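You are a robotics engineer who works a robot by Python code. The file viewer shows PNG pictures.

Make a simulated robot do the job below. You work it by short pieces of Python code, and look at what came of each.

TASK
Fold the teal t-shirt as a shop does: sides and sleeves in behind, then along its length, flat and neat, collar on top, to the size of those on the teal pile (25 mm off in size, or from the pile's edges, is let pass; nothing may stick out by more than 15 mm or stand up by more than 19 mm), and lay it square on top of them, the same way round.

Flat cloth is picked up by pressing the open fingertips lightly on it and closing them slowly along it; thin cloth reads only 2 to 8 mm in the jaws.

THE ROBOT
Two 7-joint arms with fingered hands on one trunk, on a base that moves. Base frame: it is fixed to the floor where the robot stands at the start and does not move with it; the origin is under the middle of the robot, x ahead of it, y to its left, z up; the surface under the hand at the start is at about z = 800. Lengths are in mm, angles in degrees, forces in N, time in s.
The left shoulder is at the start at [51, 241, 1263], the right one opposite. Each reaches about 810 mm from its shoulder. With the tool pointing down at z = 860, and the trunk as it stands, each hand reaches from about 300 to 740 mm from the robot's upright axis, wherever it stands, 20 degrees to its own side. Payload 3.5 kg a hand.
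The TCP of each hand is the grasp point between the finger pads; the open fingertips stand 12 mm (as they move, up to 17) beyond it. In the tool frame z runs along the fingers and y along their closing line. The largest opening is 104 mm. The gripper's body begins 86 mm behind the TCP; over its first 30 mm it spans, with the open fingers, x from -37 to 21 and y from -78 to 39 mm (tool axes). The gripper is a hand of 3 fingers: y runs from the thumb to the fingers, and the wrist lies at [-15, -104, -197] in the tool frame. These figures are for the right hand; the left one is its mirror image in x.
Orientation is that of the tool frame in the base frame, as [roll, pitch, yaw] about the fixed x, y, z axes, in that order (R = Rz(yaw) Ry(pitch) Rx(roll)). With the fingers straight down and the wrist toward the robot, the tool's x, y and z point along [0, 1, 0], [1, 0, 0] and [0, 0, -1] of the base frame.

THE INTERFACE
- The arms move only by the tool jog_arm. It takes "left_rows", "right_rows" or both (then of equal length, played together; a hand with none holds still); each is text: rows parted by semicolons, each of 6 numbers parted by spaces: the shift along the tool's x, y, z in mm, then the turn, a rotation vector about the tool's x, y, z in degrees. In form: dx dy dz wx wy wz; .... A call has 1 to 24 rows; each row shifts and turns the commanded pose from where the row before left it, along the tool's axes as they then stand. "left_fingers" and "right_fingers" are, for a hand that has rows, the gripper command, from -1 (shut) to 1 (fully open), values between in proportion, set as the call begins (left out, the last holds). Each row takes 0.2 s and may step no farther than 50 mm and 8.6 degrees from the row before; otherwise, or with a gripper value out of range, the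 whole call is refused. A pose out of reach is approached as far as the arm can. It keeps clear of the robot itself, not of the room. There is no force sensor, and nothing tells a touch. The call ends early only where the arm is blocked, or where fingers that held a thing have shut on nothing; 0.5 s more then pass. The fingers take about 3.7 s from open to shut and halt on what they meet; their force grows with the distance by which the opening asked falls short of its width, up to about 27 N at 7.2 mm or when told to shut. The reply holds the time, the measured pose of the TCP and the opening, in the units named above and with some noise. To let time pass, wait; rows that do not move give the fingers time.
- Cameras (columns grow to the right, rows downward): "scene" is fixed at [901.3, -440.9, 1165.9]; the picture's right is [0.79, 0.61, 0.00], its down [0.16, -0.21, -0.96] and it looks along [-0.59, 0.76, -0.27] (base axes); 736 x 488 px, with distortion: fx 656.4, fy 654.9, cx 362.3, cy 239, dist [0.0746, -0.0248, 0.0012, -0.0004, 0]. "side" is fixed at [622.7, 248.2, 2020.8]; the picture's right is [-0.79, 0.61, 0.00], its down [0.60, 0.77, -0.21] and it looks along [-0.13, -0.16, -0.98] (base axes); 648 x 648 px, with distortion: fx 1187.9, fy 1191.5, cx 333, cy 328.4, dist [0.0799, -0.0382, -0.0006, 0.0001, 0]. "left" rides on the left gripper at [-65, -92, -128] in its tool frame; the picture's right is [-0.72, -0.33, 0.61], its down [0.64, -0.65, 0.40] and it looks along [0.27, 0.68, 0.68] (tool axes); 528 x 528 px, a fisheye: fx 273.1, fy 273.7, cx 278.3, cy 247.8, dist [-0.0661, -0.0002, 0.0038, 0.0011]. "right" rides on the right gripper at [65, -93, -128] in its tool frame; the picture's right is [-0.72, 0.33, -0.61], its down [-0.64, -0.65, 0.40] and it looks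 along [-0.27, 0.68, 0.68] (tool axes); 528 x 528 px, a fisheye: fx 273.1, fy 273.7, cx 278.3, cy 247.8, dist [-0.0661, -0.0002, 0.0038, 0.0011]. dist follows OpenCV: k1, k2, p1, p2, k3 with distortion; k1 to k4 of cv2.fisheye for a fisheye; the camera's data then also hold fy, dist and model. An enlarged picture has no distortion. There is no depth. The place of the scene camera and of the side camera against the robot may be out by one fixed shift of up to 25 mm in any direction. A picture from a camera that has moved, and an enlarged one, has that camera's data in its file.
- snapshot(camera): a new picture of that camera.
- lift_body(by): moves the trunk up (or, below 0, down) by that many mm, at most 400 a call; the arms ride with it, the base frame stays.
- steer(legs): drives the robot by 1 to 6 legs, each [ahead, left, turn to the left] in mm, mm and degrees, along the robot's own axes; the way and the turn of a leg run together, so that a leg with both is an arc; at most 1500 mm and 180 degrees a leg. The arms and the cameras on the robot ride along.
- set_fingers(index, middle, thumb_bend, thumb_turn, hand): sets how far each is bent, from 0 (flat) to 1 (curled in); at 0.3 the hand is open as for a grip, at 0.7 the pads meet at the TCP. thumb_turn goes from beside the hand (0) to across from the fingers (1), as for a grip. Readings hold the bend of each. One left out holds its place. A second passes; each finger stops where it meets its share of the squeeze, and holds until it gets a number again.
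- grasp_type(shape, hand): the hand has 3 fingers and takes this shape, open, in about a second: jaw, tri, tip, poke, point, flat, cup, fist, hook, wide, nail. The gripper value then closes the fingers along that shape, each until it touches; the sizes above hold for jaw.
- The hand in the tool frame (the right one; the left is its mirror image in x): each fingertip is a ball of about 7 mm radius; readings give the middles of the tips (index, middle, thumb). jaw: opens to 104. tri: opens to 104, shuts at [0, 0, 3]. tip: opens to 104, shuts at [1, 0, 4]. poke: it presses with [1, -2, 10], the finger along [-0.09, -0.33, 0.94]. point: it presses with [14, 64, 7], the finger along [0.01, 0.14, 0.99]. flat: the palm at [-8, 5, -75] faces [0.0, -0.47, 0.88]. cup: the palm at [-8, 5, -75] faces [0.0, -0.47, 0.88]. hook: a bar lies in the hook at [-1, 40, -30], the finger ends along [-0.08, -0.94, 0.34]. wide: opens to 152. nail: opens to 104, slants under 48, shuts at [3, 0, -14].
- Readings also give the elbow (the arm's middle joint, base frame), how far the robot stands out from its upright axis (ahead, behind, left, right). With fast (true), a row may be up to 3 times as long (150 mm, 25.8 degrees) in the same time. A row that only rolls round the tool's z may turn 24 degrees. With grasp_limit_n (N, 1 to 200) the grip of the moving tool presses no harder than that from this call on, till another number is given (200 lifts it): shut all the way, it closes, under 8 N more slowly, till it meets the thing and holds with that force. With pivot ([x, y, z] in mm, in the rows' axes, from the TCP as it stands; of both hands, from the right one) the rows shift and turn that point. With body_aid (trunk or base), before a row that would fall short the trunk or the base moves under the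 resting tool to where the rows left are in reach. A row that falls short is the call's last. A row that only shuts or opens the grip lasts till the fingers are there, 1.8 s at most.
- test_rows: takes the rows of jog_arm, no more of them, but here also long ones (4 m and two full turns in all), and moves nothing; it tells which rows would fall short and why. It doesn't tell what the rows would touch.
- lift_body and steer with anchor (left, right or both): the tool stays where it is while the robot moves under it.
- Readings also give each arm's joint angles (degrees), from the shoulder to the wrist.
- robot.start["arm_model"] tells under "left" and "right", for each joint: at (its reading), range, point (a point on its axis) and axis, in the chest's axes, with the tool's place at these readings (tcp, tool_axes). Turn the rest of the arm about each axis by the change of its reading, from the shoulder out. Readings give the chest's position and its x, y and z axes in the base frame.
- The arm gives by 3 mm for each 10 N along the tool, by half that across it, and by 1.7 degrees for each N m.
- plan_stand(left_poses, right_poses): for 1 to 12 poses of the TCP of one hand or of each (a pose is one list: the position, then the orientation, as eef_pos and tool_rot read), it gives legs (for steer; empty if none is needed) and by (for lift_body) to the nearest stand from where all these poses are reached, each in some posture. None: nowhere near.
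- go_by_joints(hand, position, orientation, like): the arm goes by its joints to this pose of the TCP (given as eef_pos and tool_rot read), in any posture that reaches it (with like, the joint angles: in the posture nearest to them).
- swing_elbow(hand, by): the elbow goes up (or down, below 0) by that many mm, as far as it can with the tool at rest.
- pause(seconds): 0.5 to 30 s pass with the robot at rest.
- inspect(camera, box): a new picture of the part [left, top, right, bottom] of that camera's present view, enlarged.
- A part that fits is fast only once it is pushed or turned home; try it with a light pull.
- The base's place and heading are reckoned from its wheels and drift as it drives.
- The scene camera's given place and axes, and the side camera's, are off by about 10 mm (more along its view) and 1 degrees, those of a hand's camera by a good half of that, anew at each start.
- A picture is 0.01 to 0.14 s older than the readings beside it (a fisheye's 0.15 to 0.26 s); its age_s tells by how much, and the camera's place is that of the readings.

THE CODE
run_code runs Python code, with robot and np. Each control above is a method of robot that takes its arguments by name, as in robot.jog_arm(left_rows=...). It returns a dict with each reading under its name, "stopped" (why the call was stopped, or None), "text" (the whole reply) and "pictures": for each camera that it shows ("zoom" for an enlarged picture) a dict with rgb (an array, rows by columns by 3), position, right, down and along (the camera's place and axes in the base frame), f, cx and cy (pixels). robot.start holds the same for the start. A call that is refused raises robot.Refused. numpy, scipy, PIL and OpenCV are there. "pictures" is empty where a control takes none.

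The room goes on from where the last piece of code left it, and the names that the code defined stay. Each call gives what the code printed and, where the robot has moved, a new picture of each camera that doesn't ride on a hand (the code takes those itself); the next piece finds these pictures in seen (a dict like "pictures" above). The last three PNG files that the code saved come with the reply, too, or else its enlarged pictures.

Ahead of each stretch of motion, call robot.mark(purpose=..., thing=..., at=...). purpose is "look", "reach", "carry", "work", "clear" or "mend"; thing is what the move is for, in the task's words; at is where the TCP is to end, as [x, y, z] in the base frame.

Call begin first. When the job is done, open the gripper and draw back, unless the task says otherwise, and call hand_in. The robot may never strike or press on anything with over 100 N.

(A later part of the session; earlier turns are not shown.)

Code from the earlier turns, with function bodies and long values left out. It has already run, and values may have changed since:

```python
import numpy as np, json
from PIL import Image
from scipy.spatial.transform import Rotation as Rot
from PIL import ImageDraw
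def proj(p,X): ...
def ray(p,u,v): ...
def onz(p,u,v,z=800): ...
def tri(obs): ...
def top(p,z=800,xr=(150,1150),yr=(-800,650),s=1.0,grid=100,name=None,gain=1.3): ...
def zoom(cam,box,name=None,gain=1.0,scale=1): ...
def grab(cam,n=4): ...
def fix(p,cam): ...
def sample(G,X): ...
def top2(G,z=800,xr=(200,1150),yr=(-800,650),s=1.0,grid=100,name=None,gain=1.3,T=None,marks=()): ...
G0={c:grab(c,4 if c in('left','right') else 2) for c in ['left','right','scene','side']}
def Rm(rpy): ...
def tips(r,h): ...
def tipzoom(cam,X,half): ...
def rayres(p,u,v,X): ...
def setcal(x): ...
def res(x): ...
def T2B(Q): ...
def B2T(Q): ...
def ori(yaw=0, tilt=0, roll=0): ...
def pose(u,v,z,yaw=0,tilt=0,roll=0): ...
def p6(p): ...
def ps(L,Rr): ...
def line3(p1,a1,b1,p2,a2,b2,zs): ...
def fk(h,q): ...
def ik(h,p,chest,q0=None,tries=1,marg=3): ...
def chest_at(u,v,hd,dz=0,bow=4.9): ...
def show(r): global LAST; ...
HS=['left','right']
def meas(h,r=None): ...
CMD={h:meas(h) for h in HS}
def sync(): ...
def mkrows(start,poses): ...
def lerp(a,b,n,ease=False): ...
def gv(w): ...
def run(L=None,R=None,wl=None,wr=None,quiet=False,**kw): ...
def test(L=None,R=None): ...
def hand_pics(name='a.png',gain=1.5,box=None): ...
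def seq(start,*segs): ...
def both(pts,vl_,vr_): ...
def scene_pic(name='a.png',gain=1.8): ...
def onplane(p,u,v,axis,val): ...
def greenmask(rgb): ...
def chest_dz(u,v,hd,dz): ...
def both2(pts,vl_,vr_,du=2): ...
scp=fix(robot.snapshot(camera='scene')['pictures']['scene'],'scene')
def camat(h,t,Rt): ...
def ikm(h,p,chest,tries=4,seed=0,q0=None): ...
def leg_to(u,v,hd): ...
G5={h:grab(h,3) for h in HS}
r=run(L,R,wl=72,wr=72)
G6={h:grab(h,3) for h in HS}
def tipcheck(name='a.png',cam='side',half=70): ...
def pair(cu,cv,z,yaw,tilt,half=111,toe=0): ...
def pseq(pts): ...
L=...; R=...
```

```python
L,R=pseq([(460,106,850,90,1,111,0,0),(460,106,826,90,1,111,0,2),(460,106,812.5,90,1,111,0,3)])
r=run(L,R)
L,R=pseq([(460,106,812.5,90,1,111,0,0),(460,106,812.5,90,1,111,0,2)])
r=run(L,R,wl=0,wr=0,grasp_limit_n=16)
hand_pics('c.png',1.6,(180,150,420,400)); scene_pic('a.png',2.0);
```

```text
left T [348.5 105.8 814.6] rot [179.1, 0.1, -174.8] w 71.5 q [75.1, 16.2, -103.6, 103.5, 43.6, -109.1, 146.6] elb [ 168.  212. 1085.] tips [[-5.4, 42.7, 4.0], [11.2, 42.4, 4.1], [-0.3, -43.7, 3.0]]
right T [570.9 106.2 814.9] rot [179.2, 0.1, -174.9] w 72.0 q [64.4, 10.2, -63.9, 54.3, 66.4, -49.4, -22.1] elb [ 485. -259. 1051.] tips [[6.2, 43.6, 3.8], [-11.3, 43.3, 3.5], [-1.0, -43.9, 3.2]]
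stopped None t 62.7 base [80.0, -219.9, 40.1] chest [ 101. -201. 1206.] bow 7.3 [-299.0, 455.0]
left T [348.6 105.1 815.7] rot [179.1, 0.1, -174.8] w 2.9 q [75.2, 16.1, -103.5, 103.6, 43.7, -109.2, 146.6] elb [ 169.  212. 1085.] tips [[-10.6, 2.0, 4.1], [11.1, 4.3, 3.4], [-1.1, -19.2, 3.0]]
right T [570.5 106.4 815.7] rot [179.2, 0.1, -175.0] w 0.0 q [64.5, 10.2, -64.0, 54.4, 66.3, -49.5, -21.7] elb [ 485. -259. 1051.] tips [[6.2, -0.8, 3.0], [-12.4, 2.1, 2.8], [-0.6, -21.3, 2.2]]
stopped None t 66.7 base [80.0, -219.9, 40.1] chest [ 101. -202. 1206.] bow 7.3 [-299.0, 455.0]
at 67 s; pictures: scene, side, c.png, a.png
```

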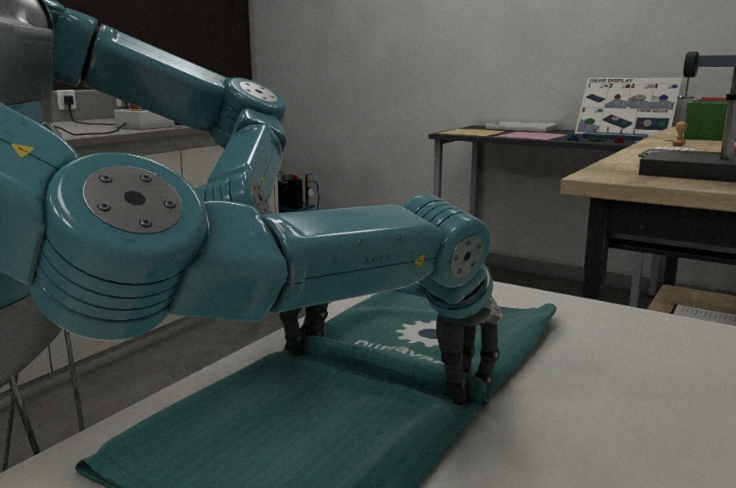

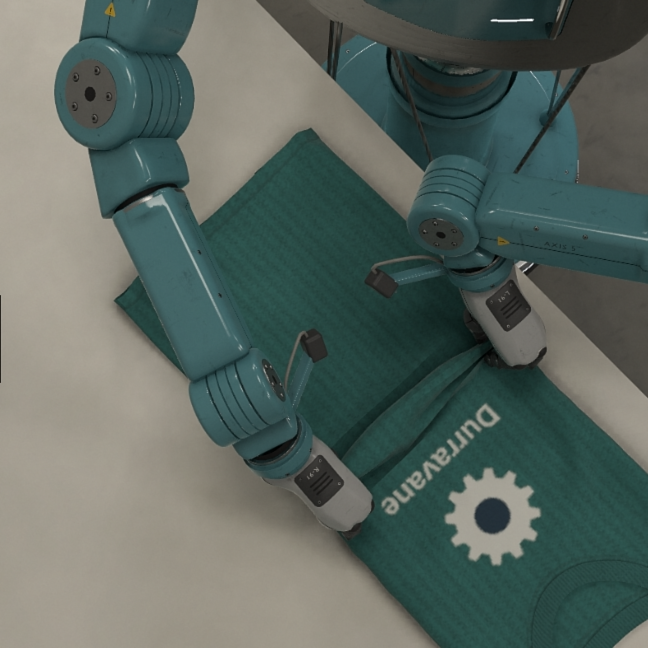

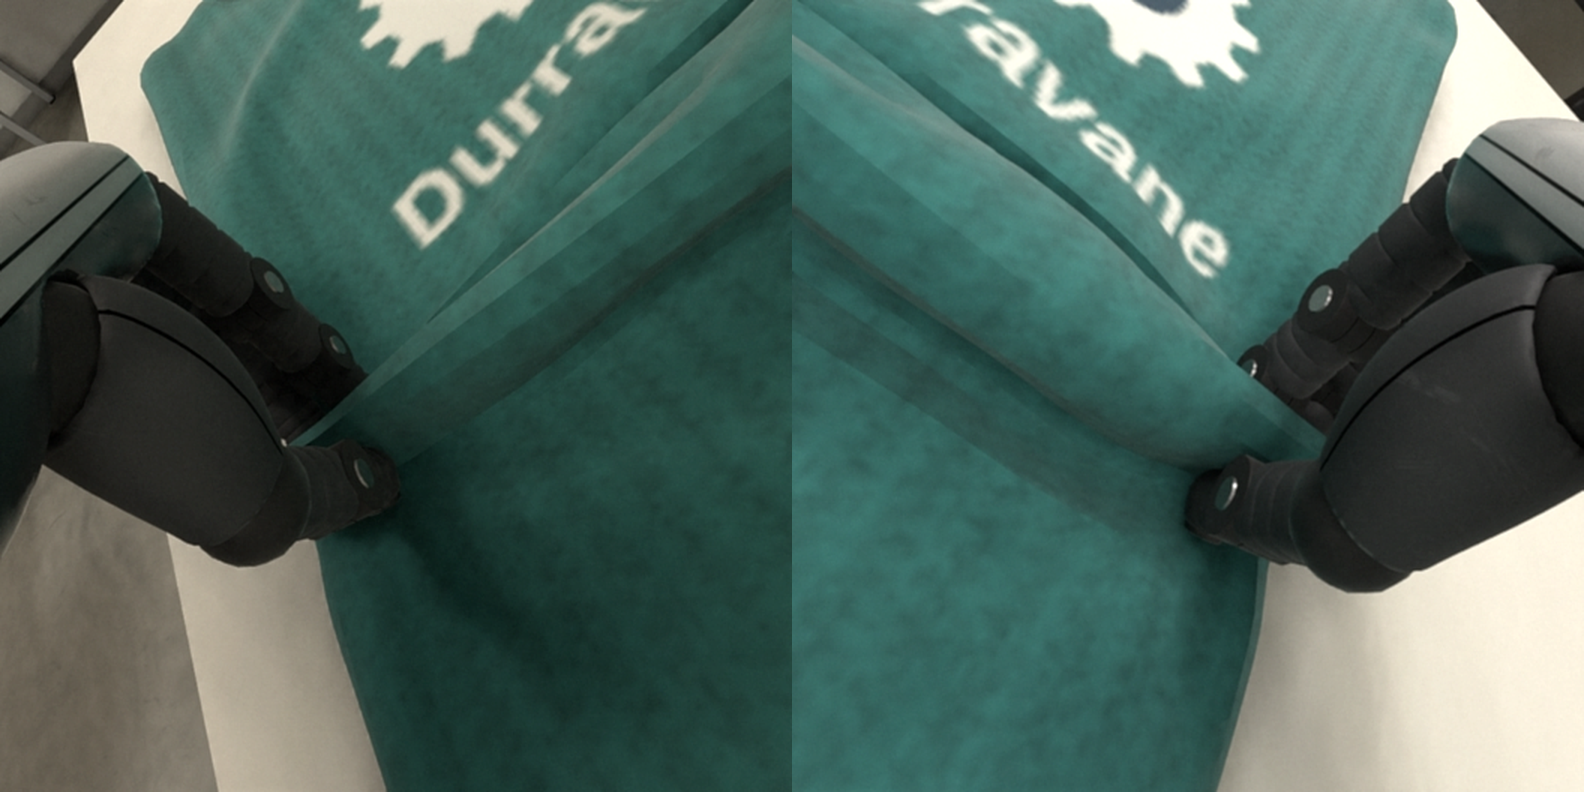

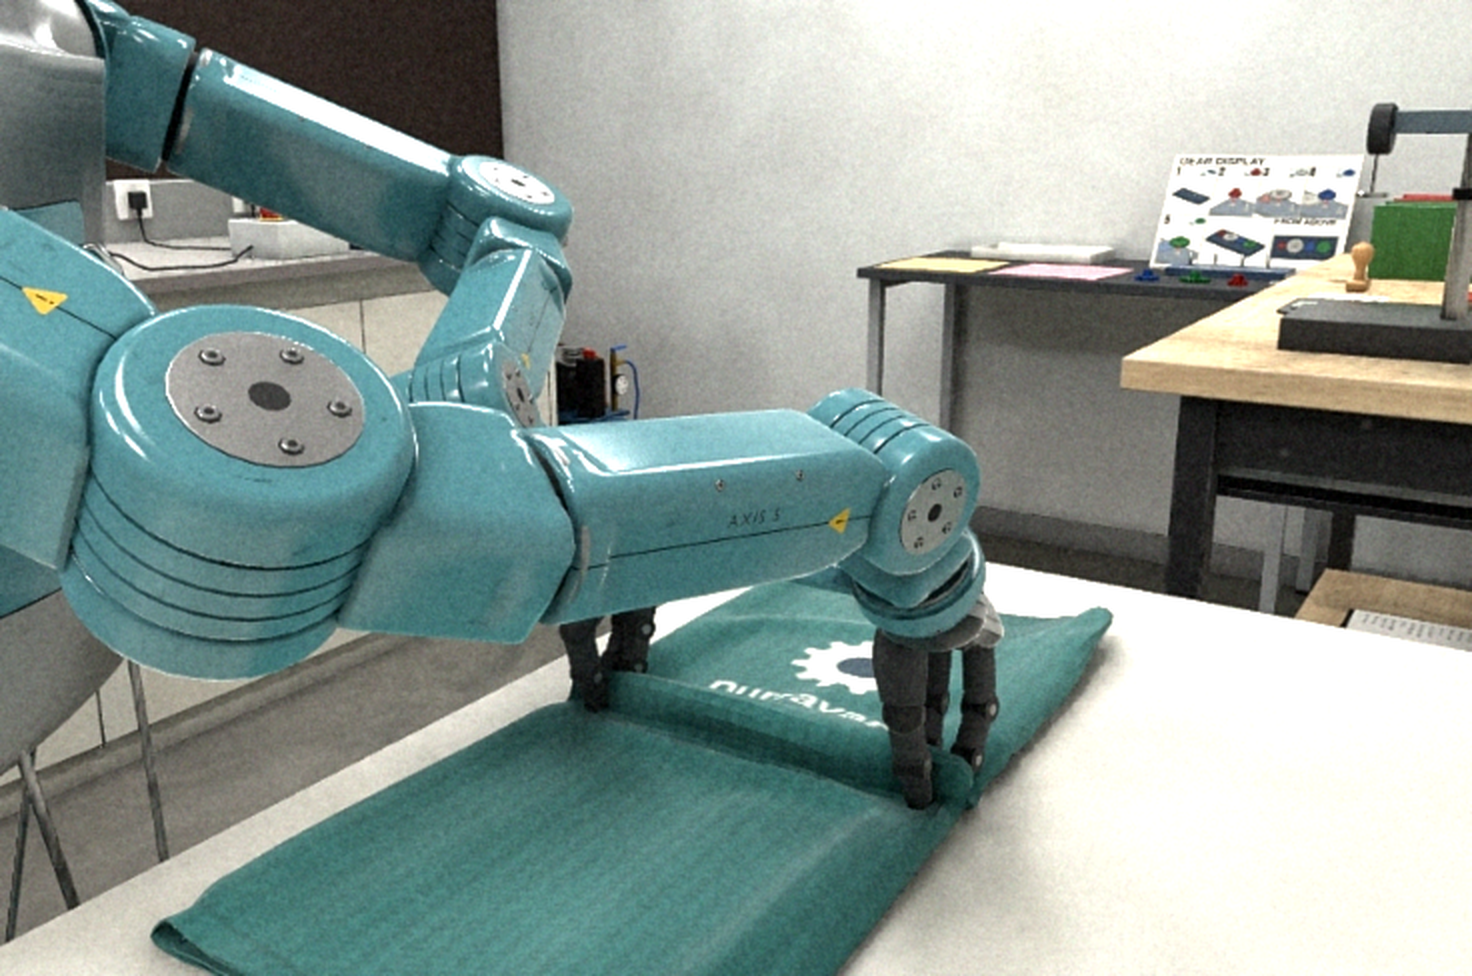

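```python
robot.mark(purpose='work',thing='teal t-shirt: fold it along its length',at=[float(a) for a in T2B([460,106,1200])])
L,R=pseq([(460,106,812.5,90,1,111,0,0),(460,106,835,90,2,112,0,2),(460,106,920,90,8,112,0,4),(460,106,1020,89,15,112,0,4)])
test(L,R)
r=run(L,R)
hand_pics('c.png',1.6); scene_pic('a.png',2.0);
```

```text
every row is in reach
left fingertips at the last pose, as now bent (base frame): [[345.0, 142.0, 1017.0], [326.0, 143.0, 1016.0], [339.0, 122.0, 1012.0]]
right fingertips at the last pose, as now bent (base frame): [[555.0, 156.0, 1017.0], [572.0, 159.0, 1018.0], [563.0, 137.0, 1012.0]]
left T [ 347.5  108.1 1019.6] rot [165.2, -0.3, -176.0] w 0.0 q [123.3, 4.5, -116.5, 116.4, 85.2, -106.3, 157.7] elb [ 207.  166. 1324.] tips [[-5.2, 2.0, 3.7], [9.7, 3.1, 5.4], [0.0, -19.2, 3.1]]
right T [ 571.9  104.  1019.9] rot [165.0, 0.0, -175.8] w 0.0 q [73.9, 23.7, -56.7, 83.7, 68.9, -57.3, -5.0] elb [ 533. -311. 1104.] tips [[4.7, 1.6, 4.4], [-12.1, 3.1, 4.2], [-0.8, -18.1, 3.2]]
stopped None t 69.6 base [80.0, -219.9, 40.1] chest [ 102. -201. 1206.] bow 7.3 [-299.0, 455.0]
at 70 s; pictures: scene, side, c.png, a.png
```

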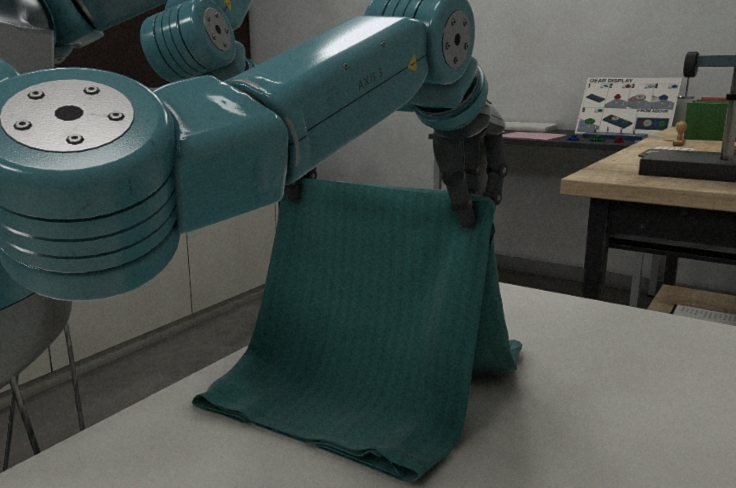

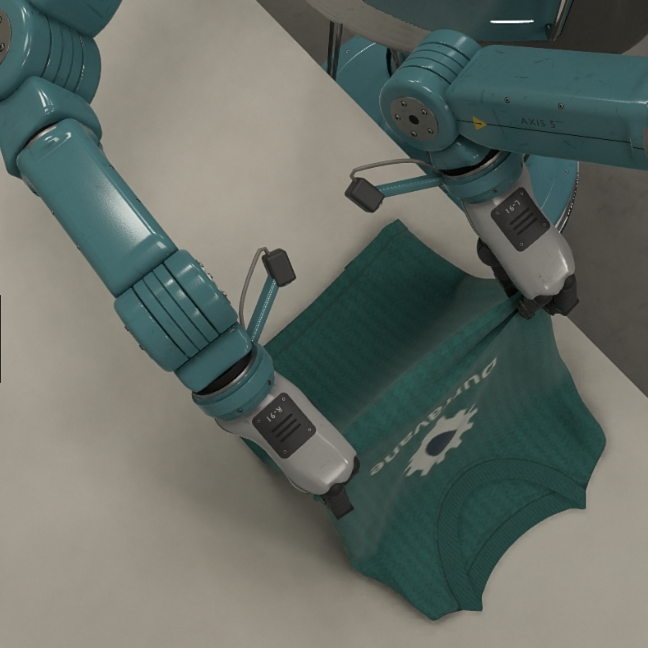

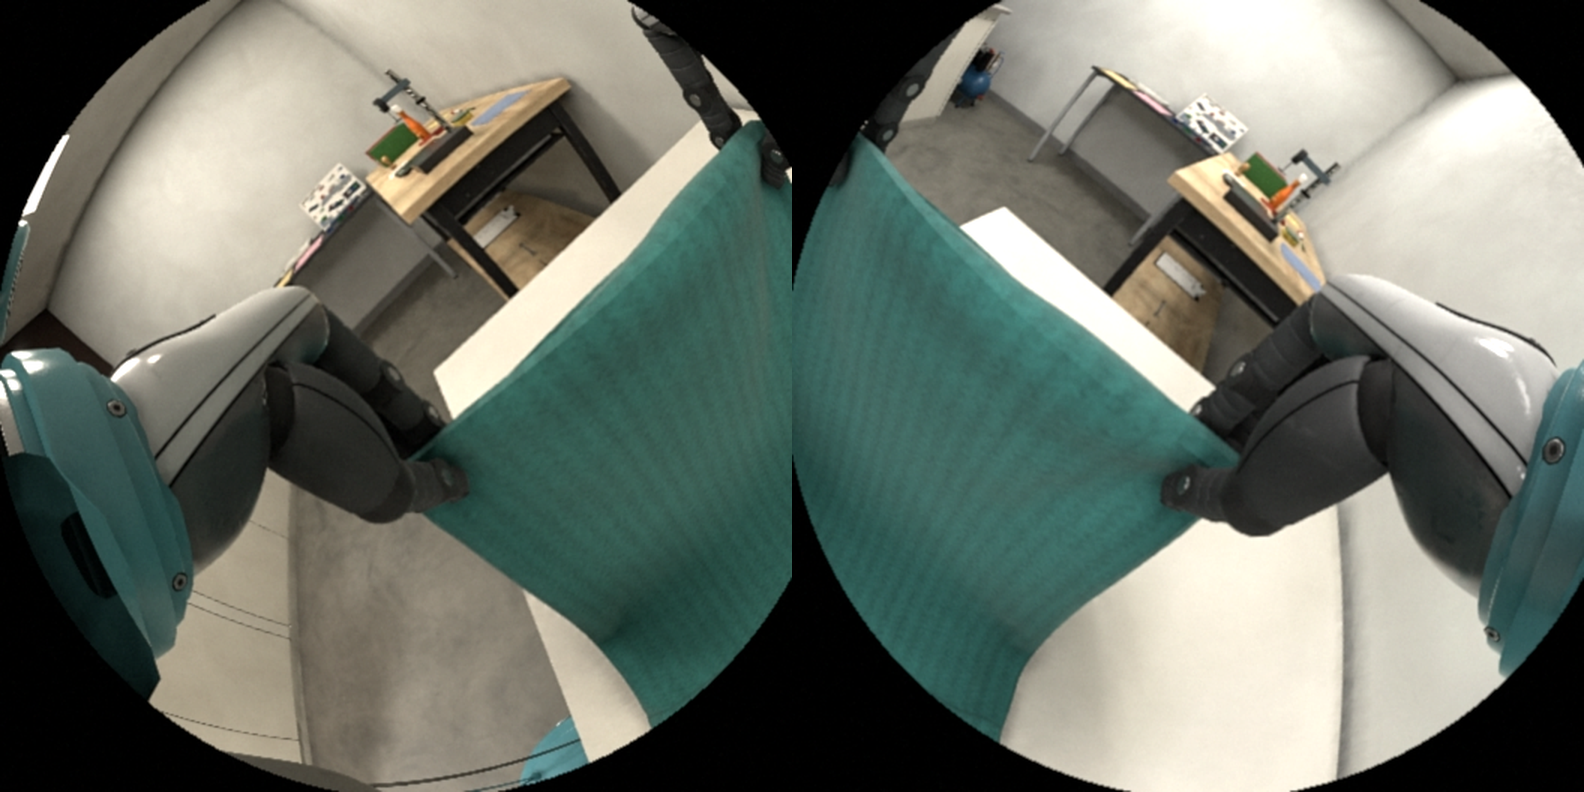

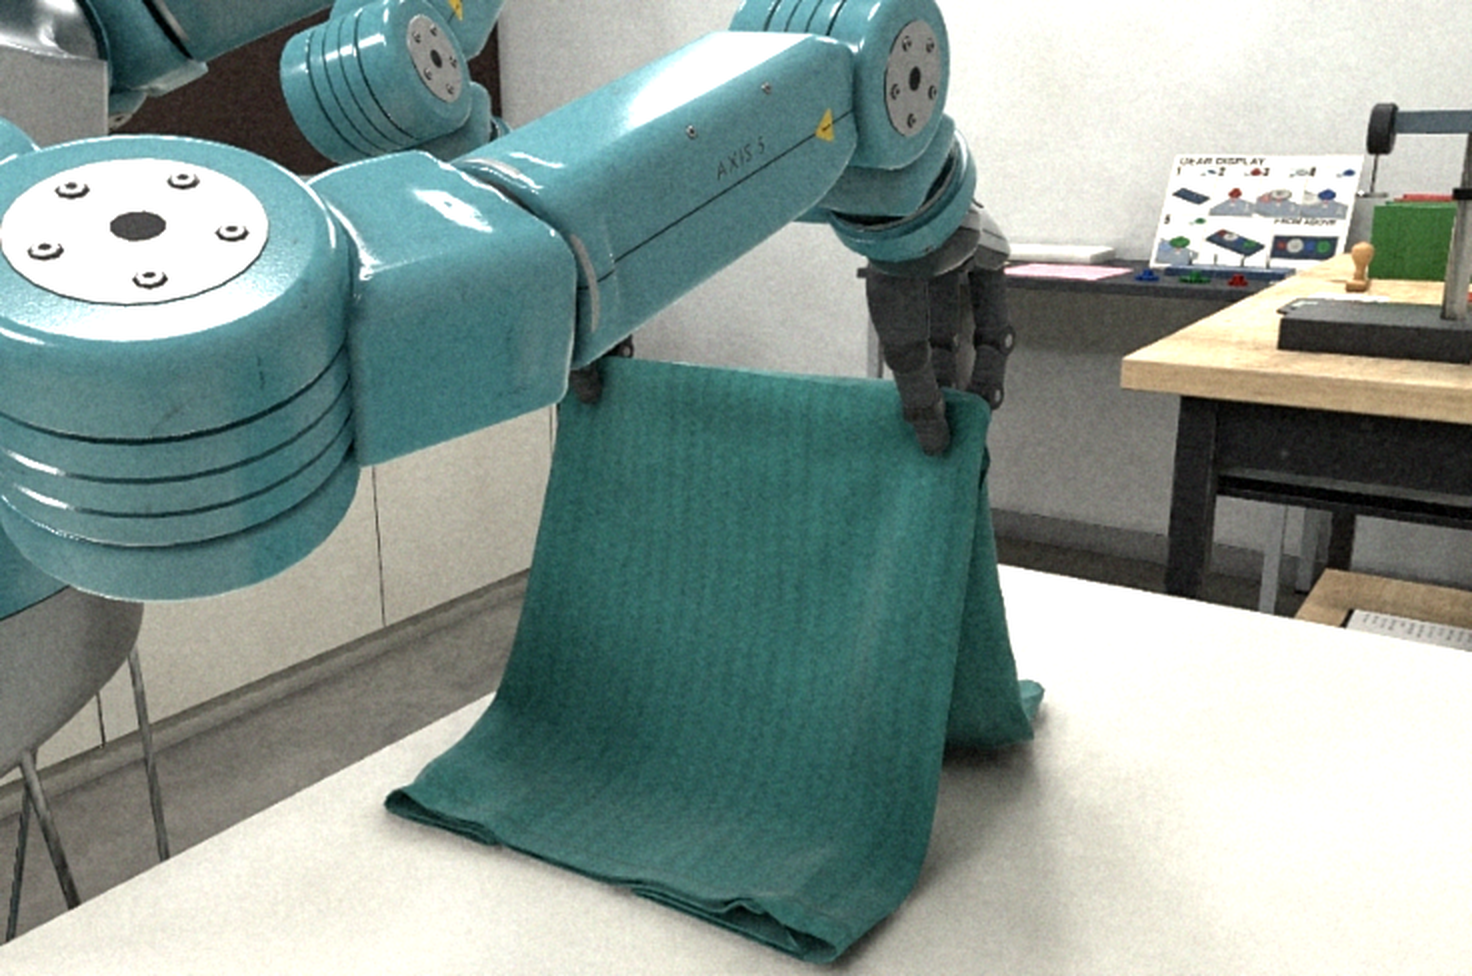

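```python
L,R=pseq([(460,106,1020,89,15,112,0,0),(462,104,1110,87,22,112,0,4),(468,100,1165,80,28,112,0,3),(485,85,1195,58,35,112,0,5),(500,78,1210,35,42,112,0,6)])
test(L,R)
```

```text
every row is in reach
left fingertips at the last pose, as now bent (base frame): [[425.0, 208.0, 1209.0], [416.0, 221.0, 1208.0], [409.0, 201.0, 1195.0]]
right fingertips at the last pose, as now bent (base frame): [[563.0, 44.0, 1208.0], [575.0, 32.0, 1209.0], [555.0, 30.0, 1196.0]]
at 70 s; pictures: scene, side
```

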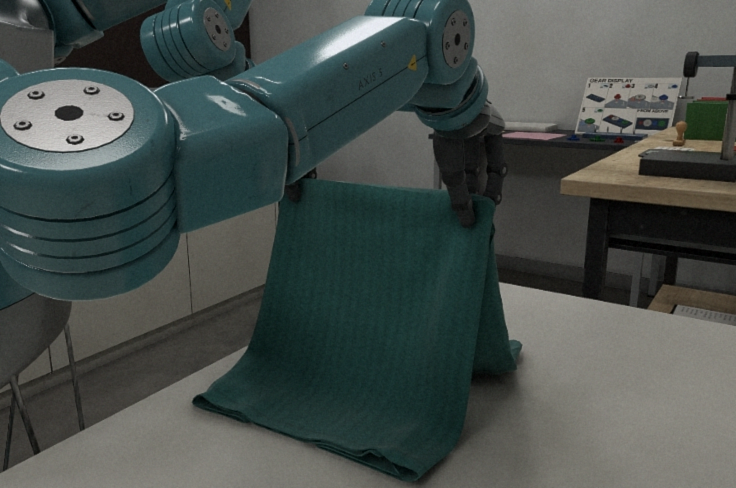

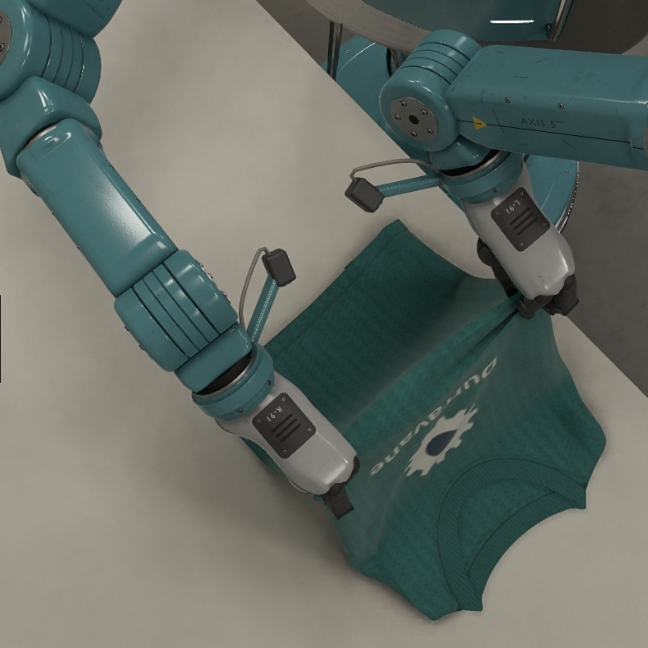

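```python
robot.mark(purpose='carry',thing='folded teal t-shirt, to the teal pile',at=[float(a) for a in T2B([670,-548,880])])
r=run(L,R)
hand_pics('c.png',1.6); scene_pic('a.png',2.0);
```

```text
left T [ 435.6  169.9 1210.2] rot [138.0, -0.2, 130.2] w 0.0 q [146.9, 30.5, -122.9, 130.9, 37.7, -76.0, 115.0] elb [  56.  224. 1399.] tips [[-5.2, 2.0, 3.7], [11.1, 0.6, 5.0], [-2.8, -17.9, 4.6]]
right T [ 564.8  -13.6 1209.9] rot [138.2, -0.1, 130.1] w 0.0 q [81.0, 29.0, -53.1, 131.2, 12.7, -104.4, 60.8] elb [ 549. -333. 1141.] tips [[4.5, 0.8, 3.7], [-12.5, 4.7, 5.7], [-5.5, -17.2, 3.3]]
stopped None t 74.3 base [80.0, -219.9, 40.1] chest [ 102. -201. 1205.] bow 7.4 [-299.0, 455.0]
at 75 s; pictures: scene, side, c.png, a.png
```

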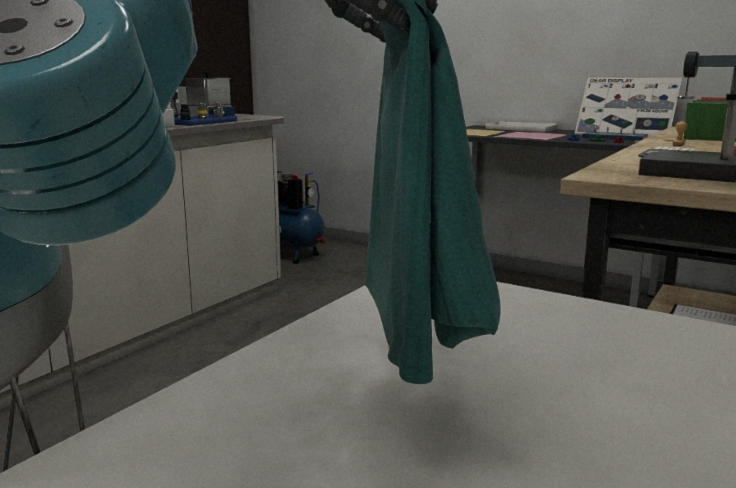

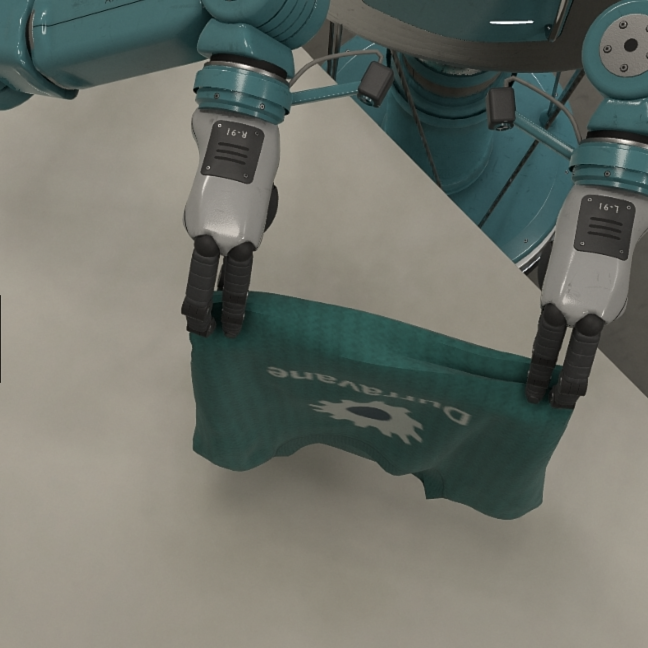

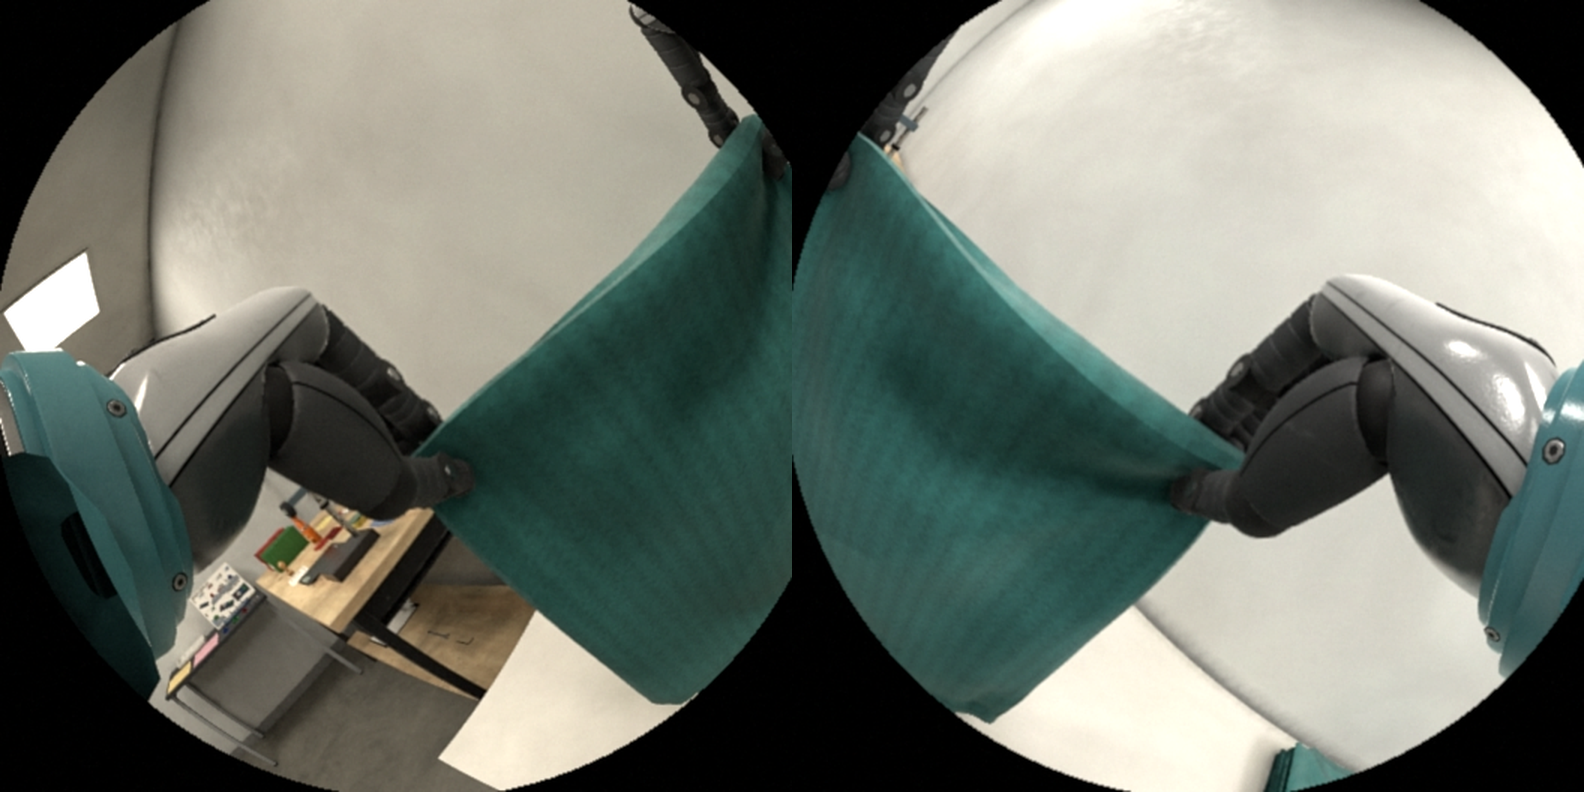

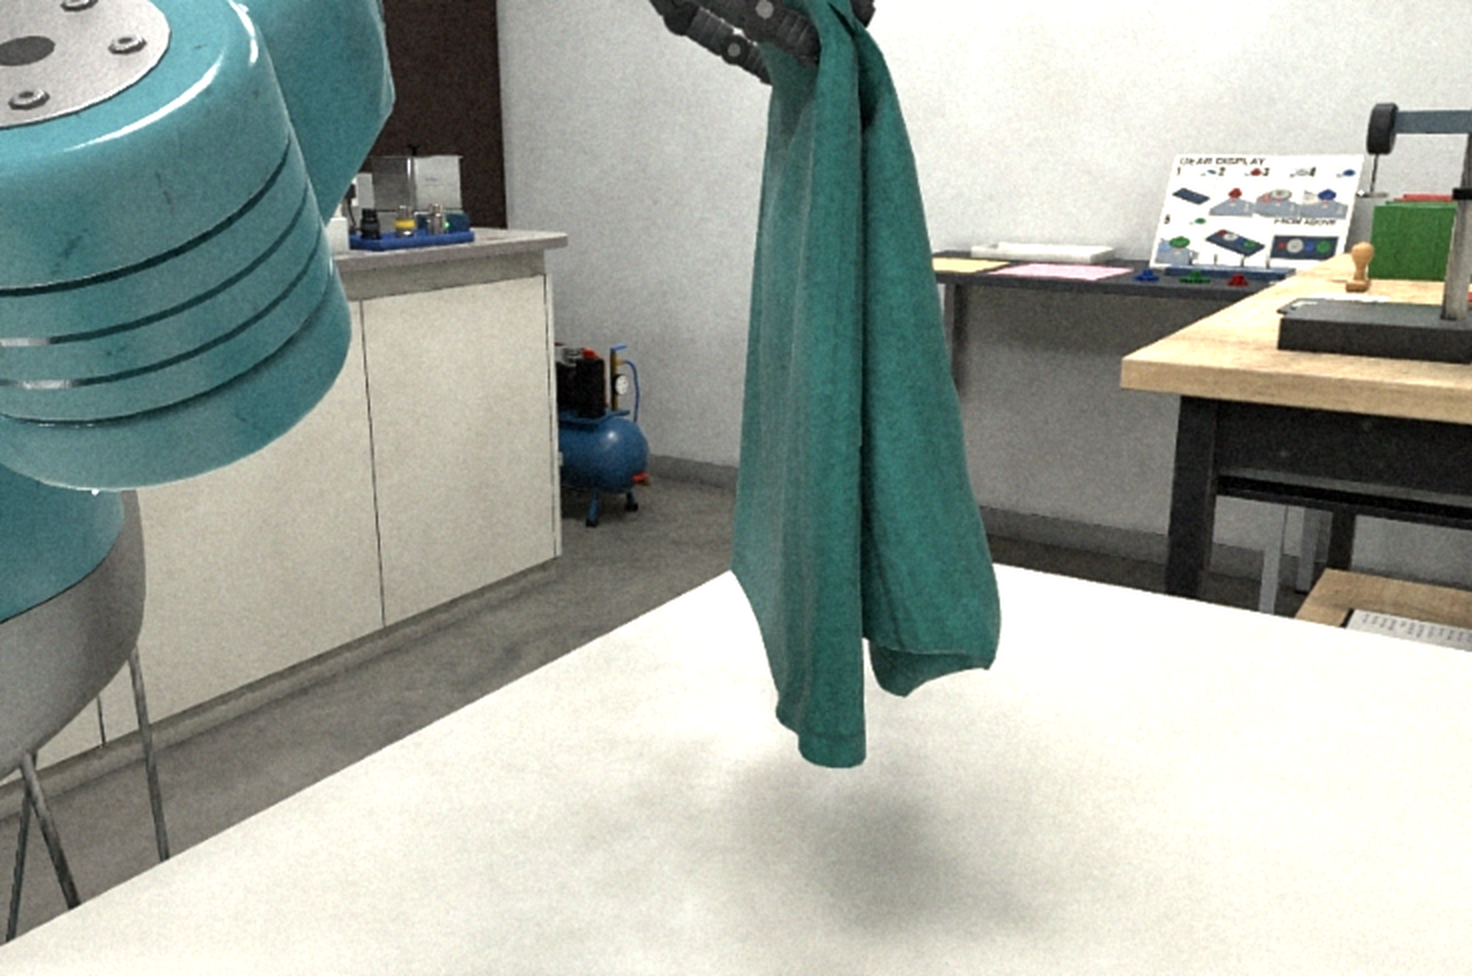

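```python
Za=fix(zoom('scene',(330,250,540,400),'a.png',2.6,2),'scene')
Zb=fix(zoom('side',(170,250,590,560),'b.png',2.2,2),'side')
Zc=fix(zoom('scene',(320,0,520,130),'c.png',2.6,2),'scene')
print(Zb['rgb'].shape)
```

```text
(648, 648, 3)
at 76 s; pictures: a.png, b.png, c.png
```

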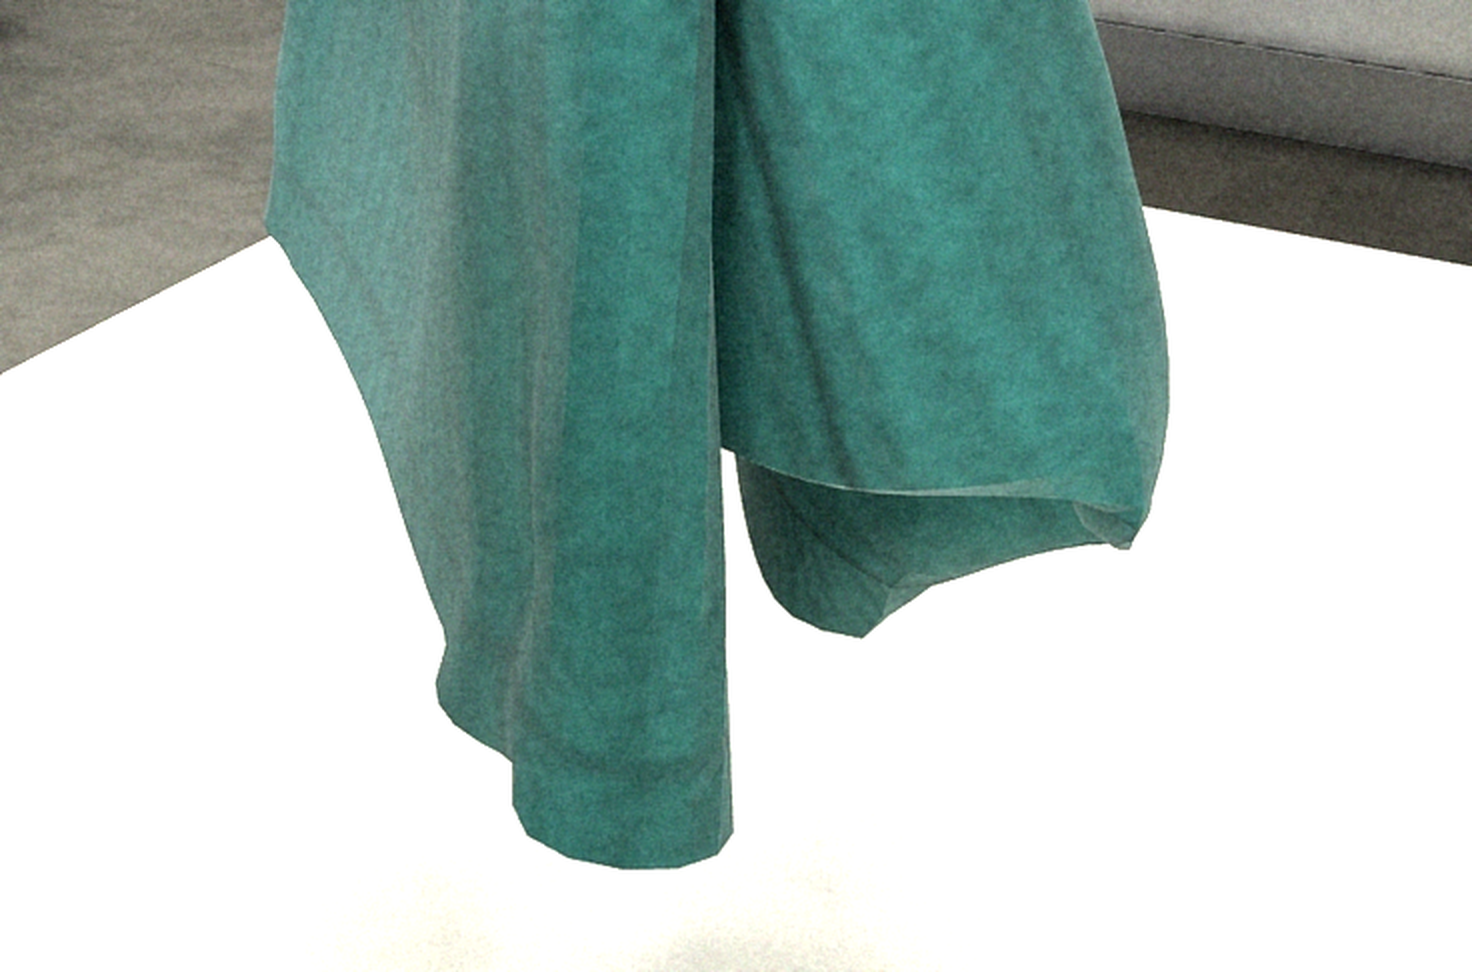

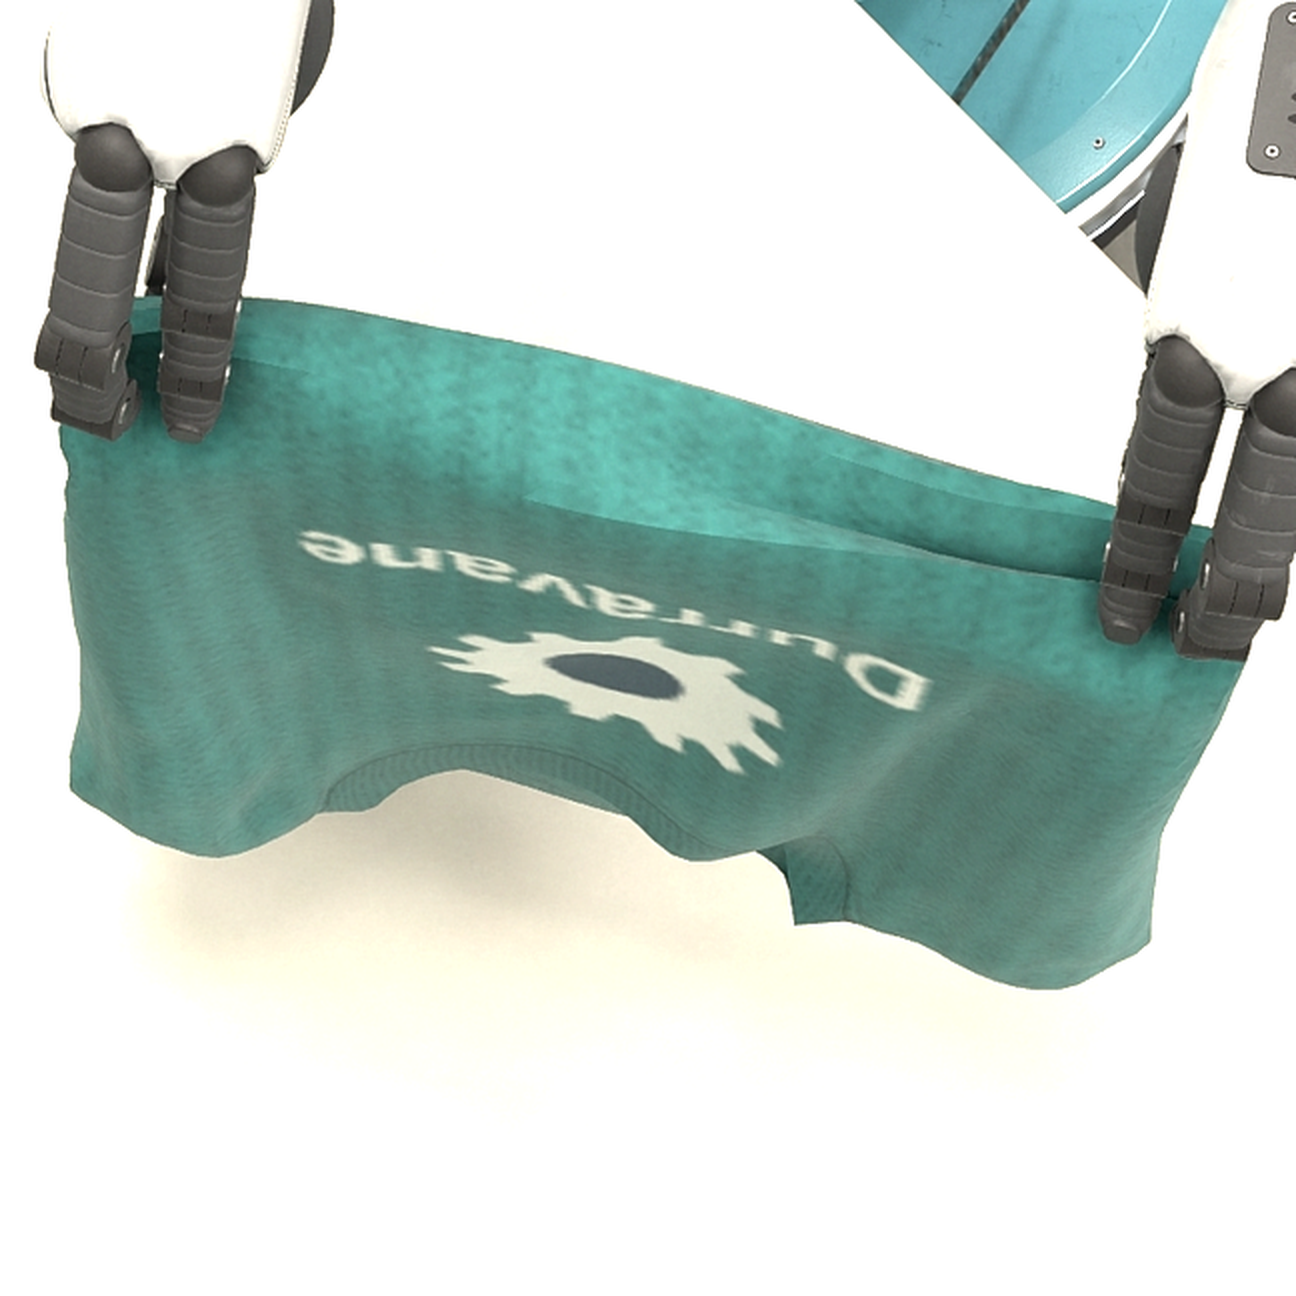

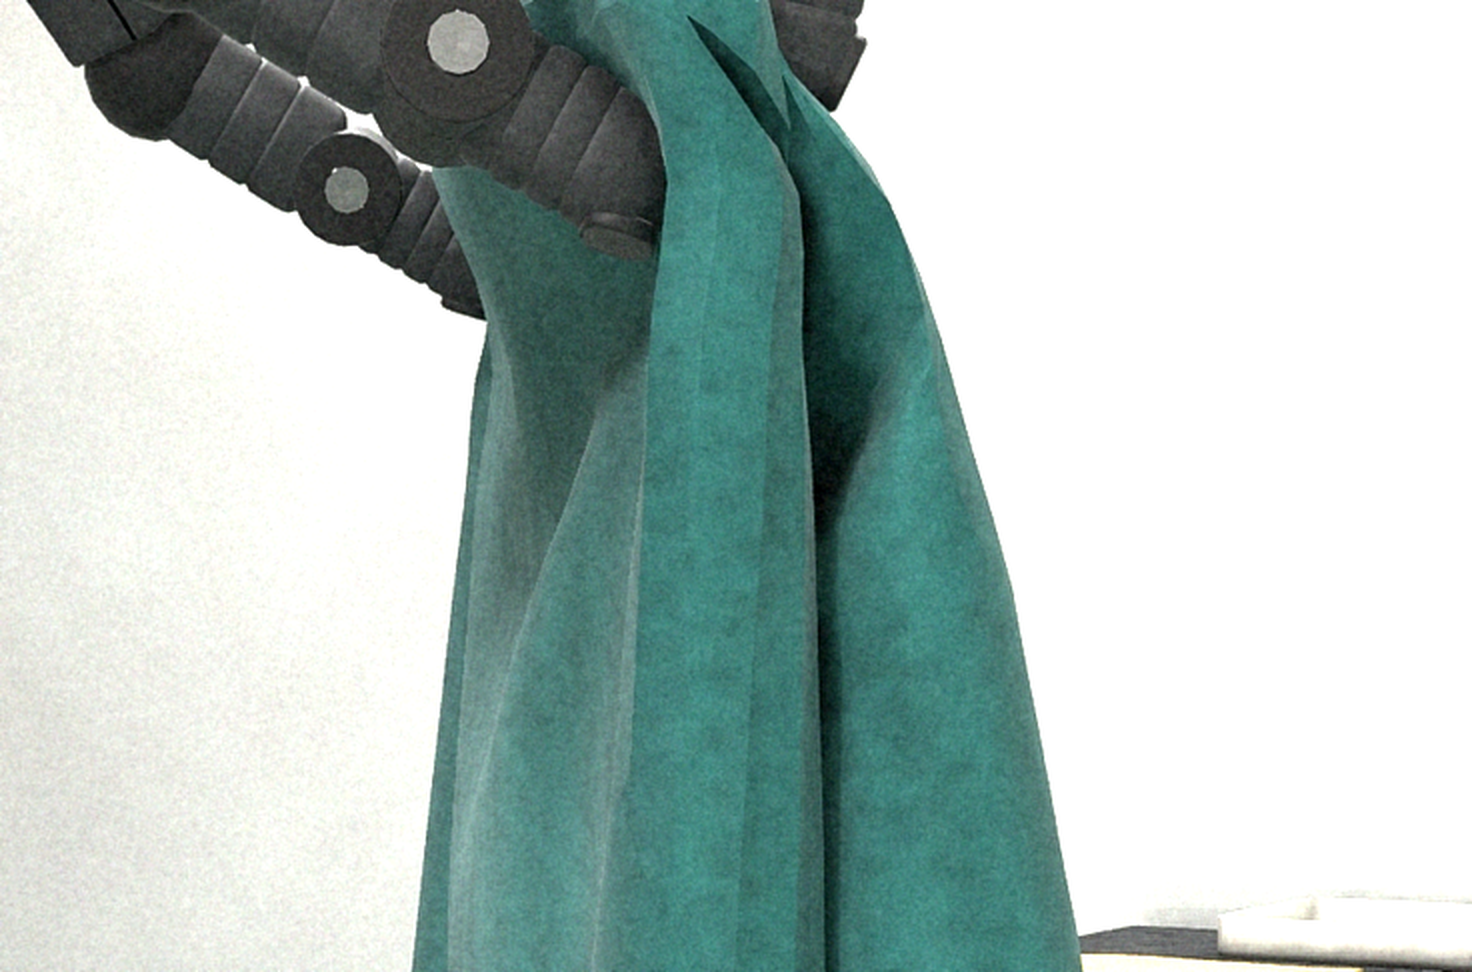

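```python
def pairframe(X,cu=500,cv=78,yaw=35,z=1210):
    q=B2T(X)-np.array([cu+2,cv+3,z]); a=np.radians(yaw); return np.array([q[0]*np.cos(a)+q[1]*np.sin(a),-q[0]*np.sin(a)+q[1]*np.cos(a),q[2]]).round(1)
def atlat(p,u,v,lat):
    o=np.asarray(p['position']); w=ray(p,u,v); a=pairframe(o); b=pairframe(o+1000*w); t=(lat-a[1])/(b[1]-a[1]); return (a+(b-a)*t).round(1)
print('hem R',atlat(Za,320,434,-135),'hem L',atlat(Za,135,117,135),'hem R back',atlat(Za,257,400,-125))
print('collar tip R',atlat(Za,431,318,-75),'shoulder R',atlat(Za,565,274,-110), 'armhole top',atlat(Za,445,245,-135))
X,e=tri([(Za,565,274),(Zb,215/2,856/2)]); print(pairframe(X),e)
X,e=tri([(Za,431,318),(Zb,378/2,808/2)]); print(pairframe(X),e)
for nm,(a,b),z in [('tipL',(795,925),880),('shL',(1045,990),905),('edgeL',(1150,940),905),('neck',(470,770),905),('edgeR',(72,790),910)]:
    print(nm,pairframe(onz(Zb,a/2,b/2,z)))
for bu,dz in [(105,-60),(105,-110)]:
    ch=chest_dz(bu,-530,0,dz)
    for (u,z,t,toe) in [(930,1195,45,0),(950,1195,50,0),(950,1195,60,0),(965,1195,60,5),(975,1195,60,8),(670,880,35,0)]:
        l,r_=pair(u,-548,z,0,t,112,toe); a=ik('left',l,ch,q0=[90,0,-60,30,40,-20,30],marg=1); b=ik('right',r_,ch,q0=[90,0,-60,30,40,-20,30],marg=1)
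        print(bu,dz,u,z,t,toe,round(a[0],1),a[1].round(),round(b[0],1),b[1].round())
```

```text
hem R [   4.6 -135.  -327.9] hem L [ -35.5  135.  -327.3] hem R back [ -12.2 -125.  -322.1]
collar tip R [  46.4  -75.  -320.7] shoulder R [  78.1 -110.  -291.5] armhole top [  37.8 -135.  -271.5]
[  78.4 -108.1 -292.3] [0.20666960763134362, 0.20666960763118689]
[  49.5  -65.5 -325.3] [1.1177054910818605, 1.1177054910819502]
tipL [  57.5   67.6 -330. ]
shL [  62.4  143.4 -305. ]
edgeL [  41.   171.4 -305. ]
neck [  35.1  -39.6 -305. ]
edgeR [  67.6 -155.9 -300. ]
105 -60 930 1195 45 0 0.0 [ 94.   4. -62.  40.   9. -40.  54.] 0.0 [ 92.   9. -59.  46.  11. -40.  51.]
105 -60 950 1195 50 0 0.0 [ 96.  -2. -63.  27.   1. -29.  63.] 0.0 [ 92.   5. -58.  35.   2. -30.  57.]
105 -60 950 1195 60 0 0.0 [ 89.   1. -59.  34. -28. -28.  83.] 0.0 [ 84.   5. -48.  41. -27. -26.  71.]
105 -60 965 1195 60 5 1.1 [ 96.  -6. -76.  12. -39. -13. 114.] 0.0 [ 85.  -4. -17.  26. -30.  -9.  45.]
105 -60 975 1195 60 8 10.9 [ 95.  -5. -61.  11. -59.  -8. 120.] 5.8 [ 92.  -5. -11.  11. -16.   1.  27.]
105 -60 670 880 35 0 0.0 [ 39.  26. -63. 106. -27. -68.  74.] 0.0 [ 37.  32. -60. 109. -25. -64.  74.]
105 -110 930 1195 45 0 0.0 [101.   5. -61.  44.  15. -45.  50.] 0.0 [ 99.  10. -59.  49.  17. -45.  47.]
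105 -110 950 1195 50 0 0.0 [101.   1. -62.  35.   8. -36.  55.] 0.0 [ 99.   7. -58.  41.   9. -36.  51.]
105 -110 950 1195 60 0 0.0 [ 93.   3. -54.  43. -17. -33.  68.] 0.0 [ 90.   7. -48.  48. -15. -32.  60.]
105 -110 965 1195 60 5 0.0 [ 94.  -0. -47.  32. -16. -21.  62.] 0.0 [ 91.   4. -41.  37.  -9. -20.  50.]
105 -110 975 1195 60 8 0.6 [100.  -6. -39.  12. -24.  -7.  64.] 0.0 [ 95.   1. -39.  26.   0. -11.  39.]
105 -110 670 880 35 0 0.0 [ 45.  28. -62. 115. -21. -76.  70.] 0.0 [ 43.  34. -60. 118. -19. -72.  70.]
at 76 s; pictures: none, as the robot has not moved
```

```python
sd=fix(G0['side']['base'],'side')
def inrobot(p,base):
    x,y,th=base; Rz=Rot.from_euler('z',th,degrees=True).as_matrix(); q=dict(p)
    q['position']=Rz.T@(p['position']-np.array([x,y,0]))
    for k in ['right','down','along']: q[k]=Rz.T@p[k]
    return q
pa=inrobot(sd,(20.9,94.7,4.9)); pb=inrobot(sd,(81.5,-217,40.1))
print('right front',line3(pa,(577,170),(562,310),pb,(398,50),(440,185),[250,500,770,801,850]))
print('left front',line3(pa,(648,335),(608,358),pb,(588,68),(482,225),[250,500,770,801,850]))
print('strip',tri([(pb,491,22),(inrobot(scp,(20.9,94.7,4.9)),212,208.5)]))
sa=inrobot(scp,(20.9,94.7,4.9))
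print('right front (scene)',line3(sa,(162,304),(185,375),pb,(398,50),(440,185),[250,500,770,801,850]))
print('left front (scene)',line3(sa,(230,282),(220,357),pb,(588,68),(482,225),[250,500,770,801,850]))
print('?',line3(sa,(116.5,304),(114,415),pb,(398,50),(440,185),[250,500,770,801,850]))
zoom('side',(300,0,648,280),'a.png',2.0,2)
for u in [940,960,980,1000,1020]:
    l,r_=pair(u,-548,1185,0,60,112,5); print(u,ps([l],[r_]).replace('\n',' '))
```

```text
right front [array([132.,  57., 250.]), array([133.,   8., 500.]), array([135., -45., 770.]), array([135., -51., 801.]), array([135., -61., 850.])]
left front [array([101., 103., 250.]), array([134., 109., 500.]), array([170., 115., 770.]), array([174., 116., 801.]), array([180., 117., 850.])]
strip (array([151.26848781,  29.30595564, 970.02138416]), [0.46552183743385633, 0.46552183743390335])
right front (scene) [array([171.,  78., 250.]), array([159.,  22., 500.]), array([146., -39., 770.]), array([144., -46., 801.]), array([142., -57., 850.])]
left front (scene) [array([-96., 180., 250.]), array([-34., 175., 500.]), array([ 33., 169., 770.]), array([ 40., 168., 801.]), array([ 53., 167., 850.])]
? [array([-63., -48., 250.]), array([ -1., -64., 500.]), array([ 66., -82., 770.]), array([ 74., -84., 801.]), array([ 86., -87., 850.])]
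940 legs: [[0.0, -900.0, 0.0]] by: 0.0
960 legs: [[0.0, -900.0, 0.0]] by: 0.0
980 legs: [[0.0, -900.0, 0.0]] by: 0.0
1000 legs: [[0.0, -900.0, 0.0]] by: 0.0
1020 legs: [[0.0, -900.0, 0.0]] by: 0.0
at 76 s; pictures: scene, side, a.png
```

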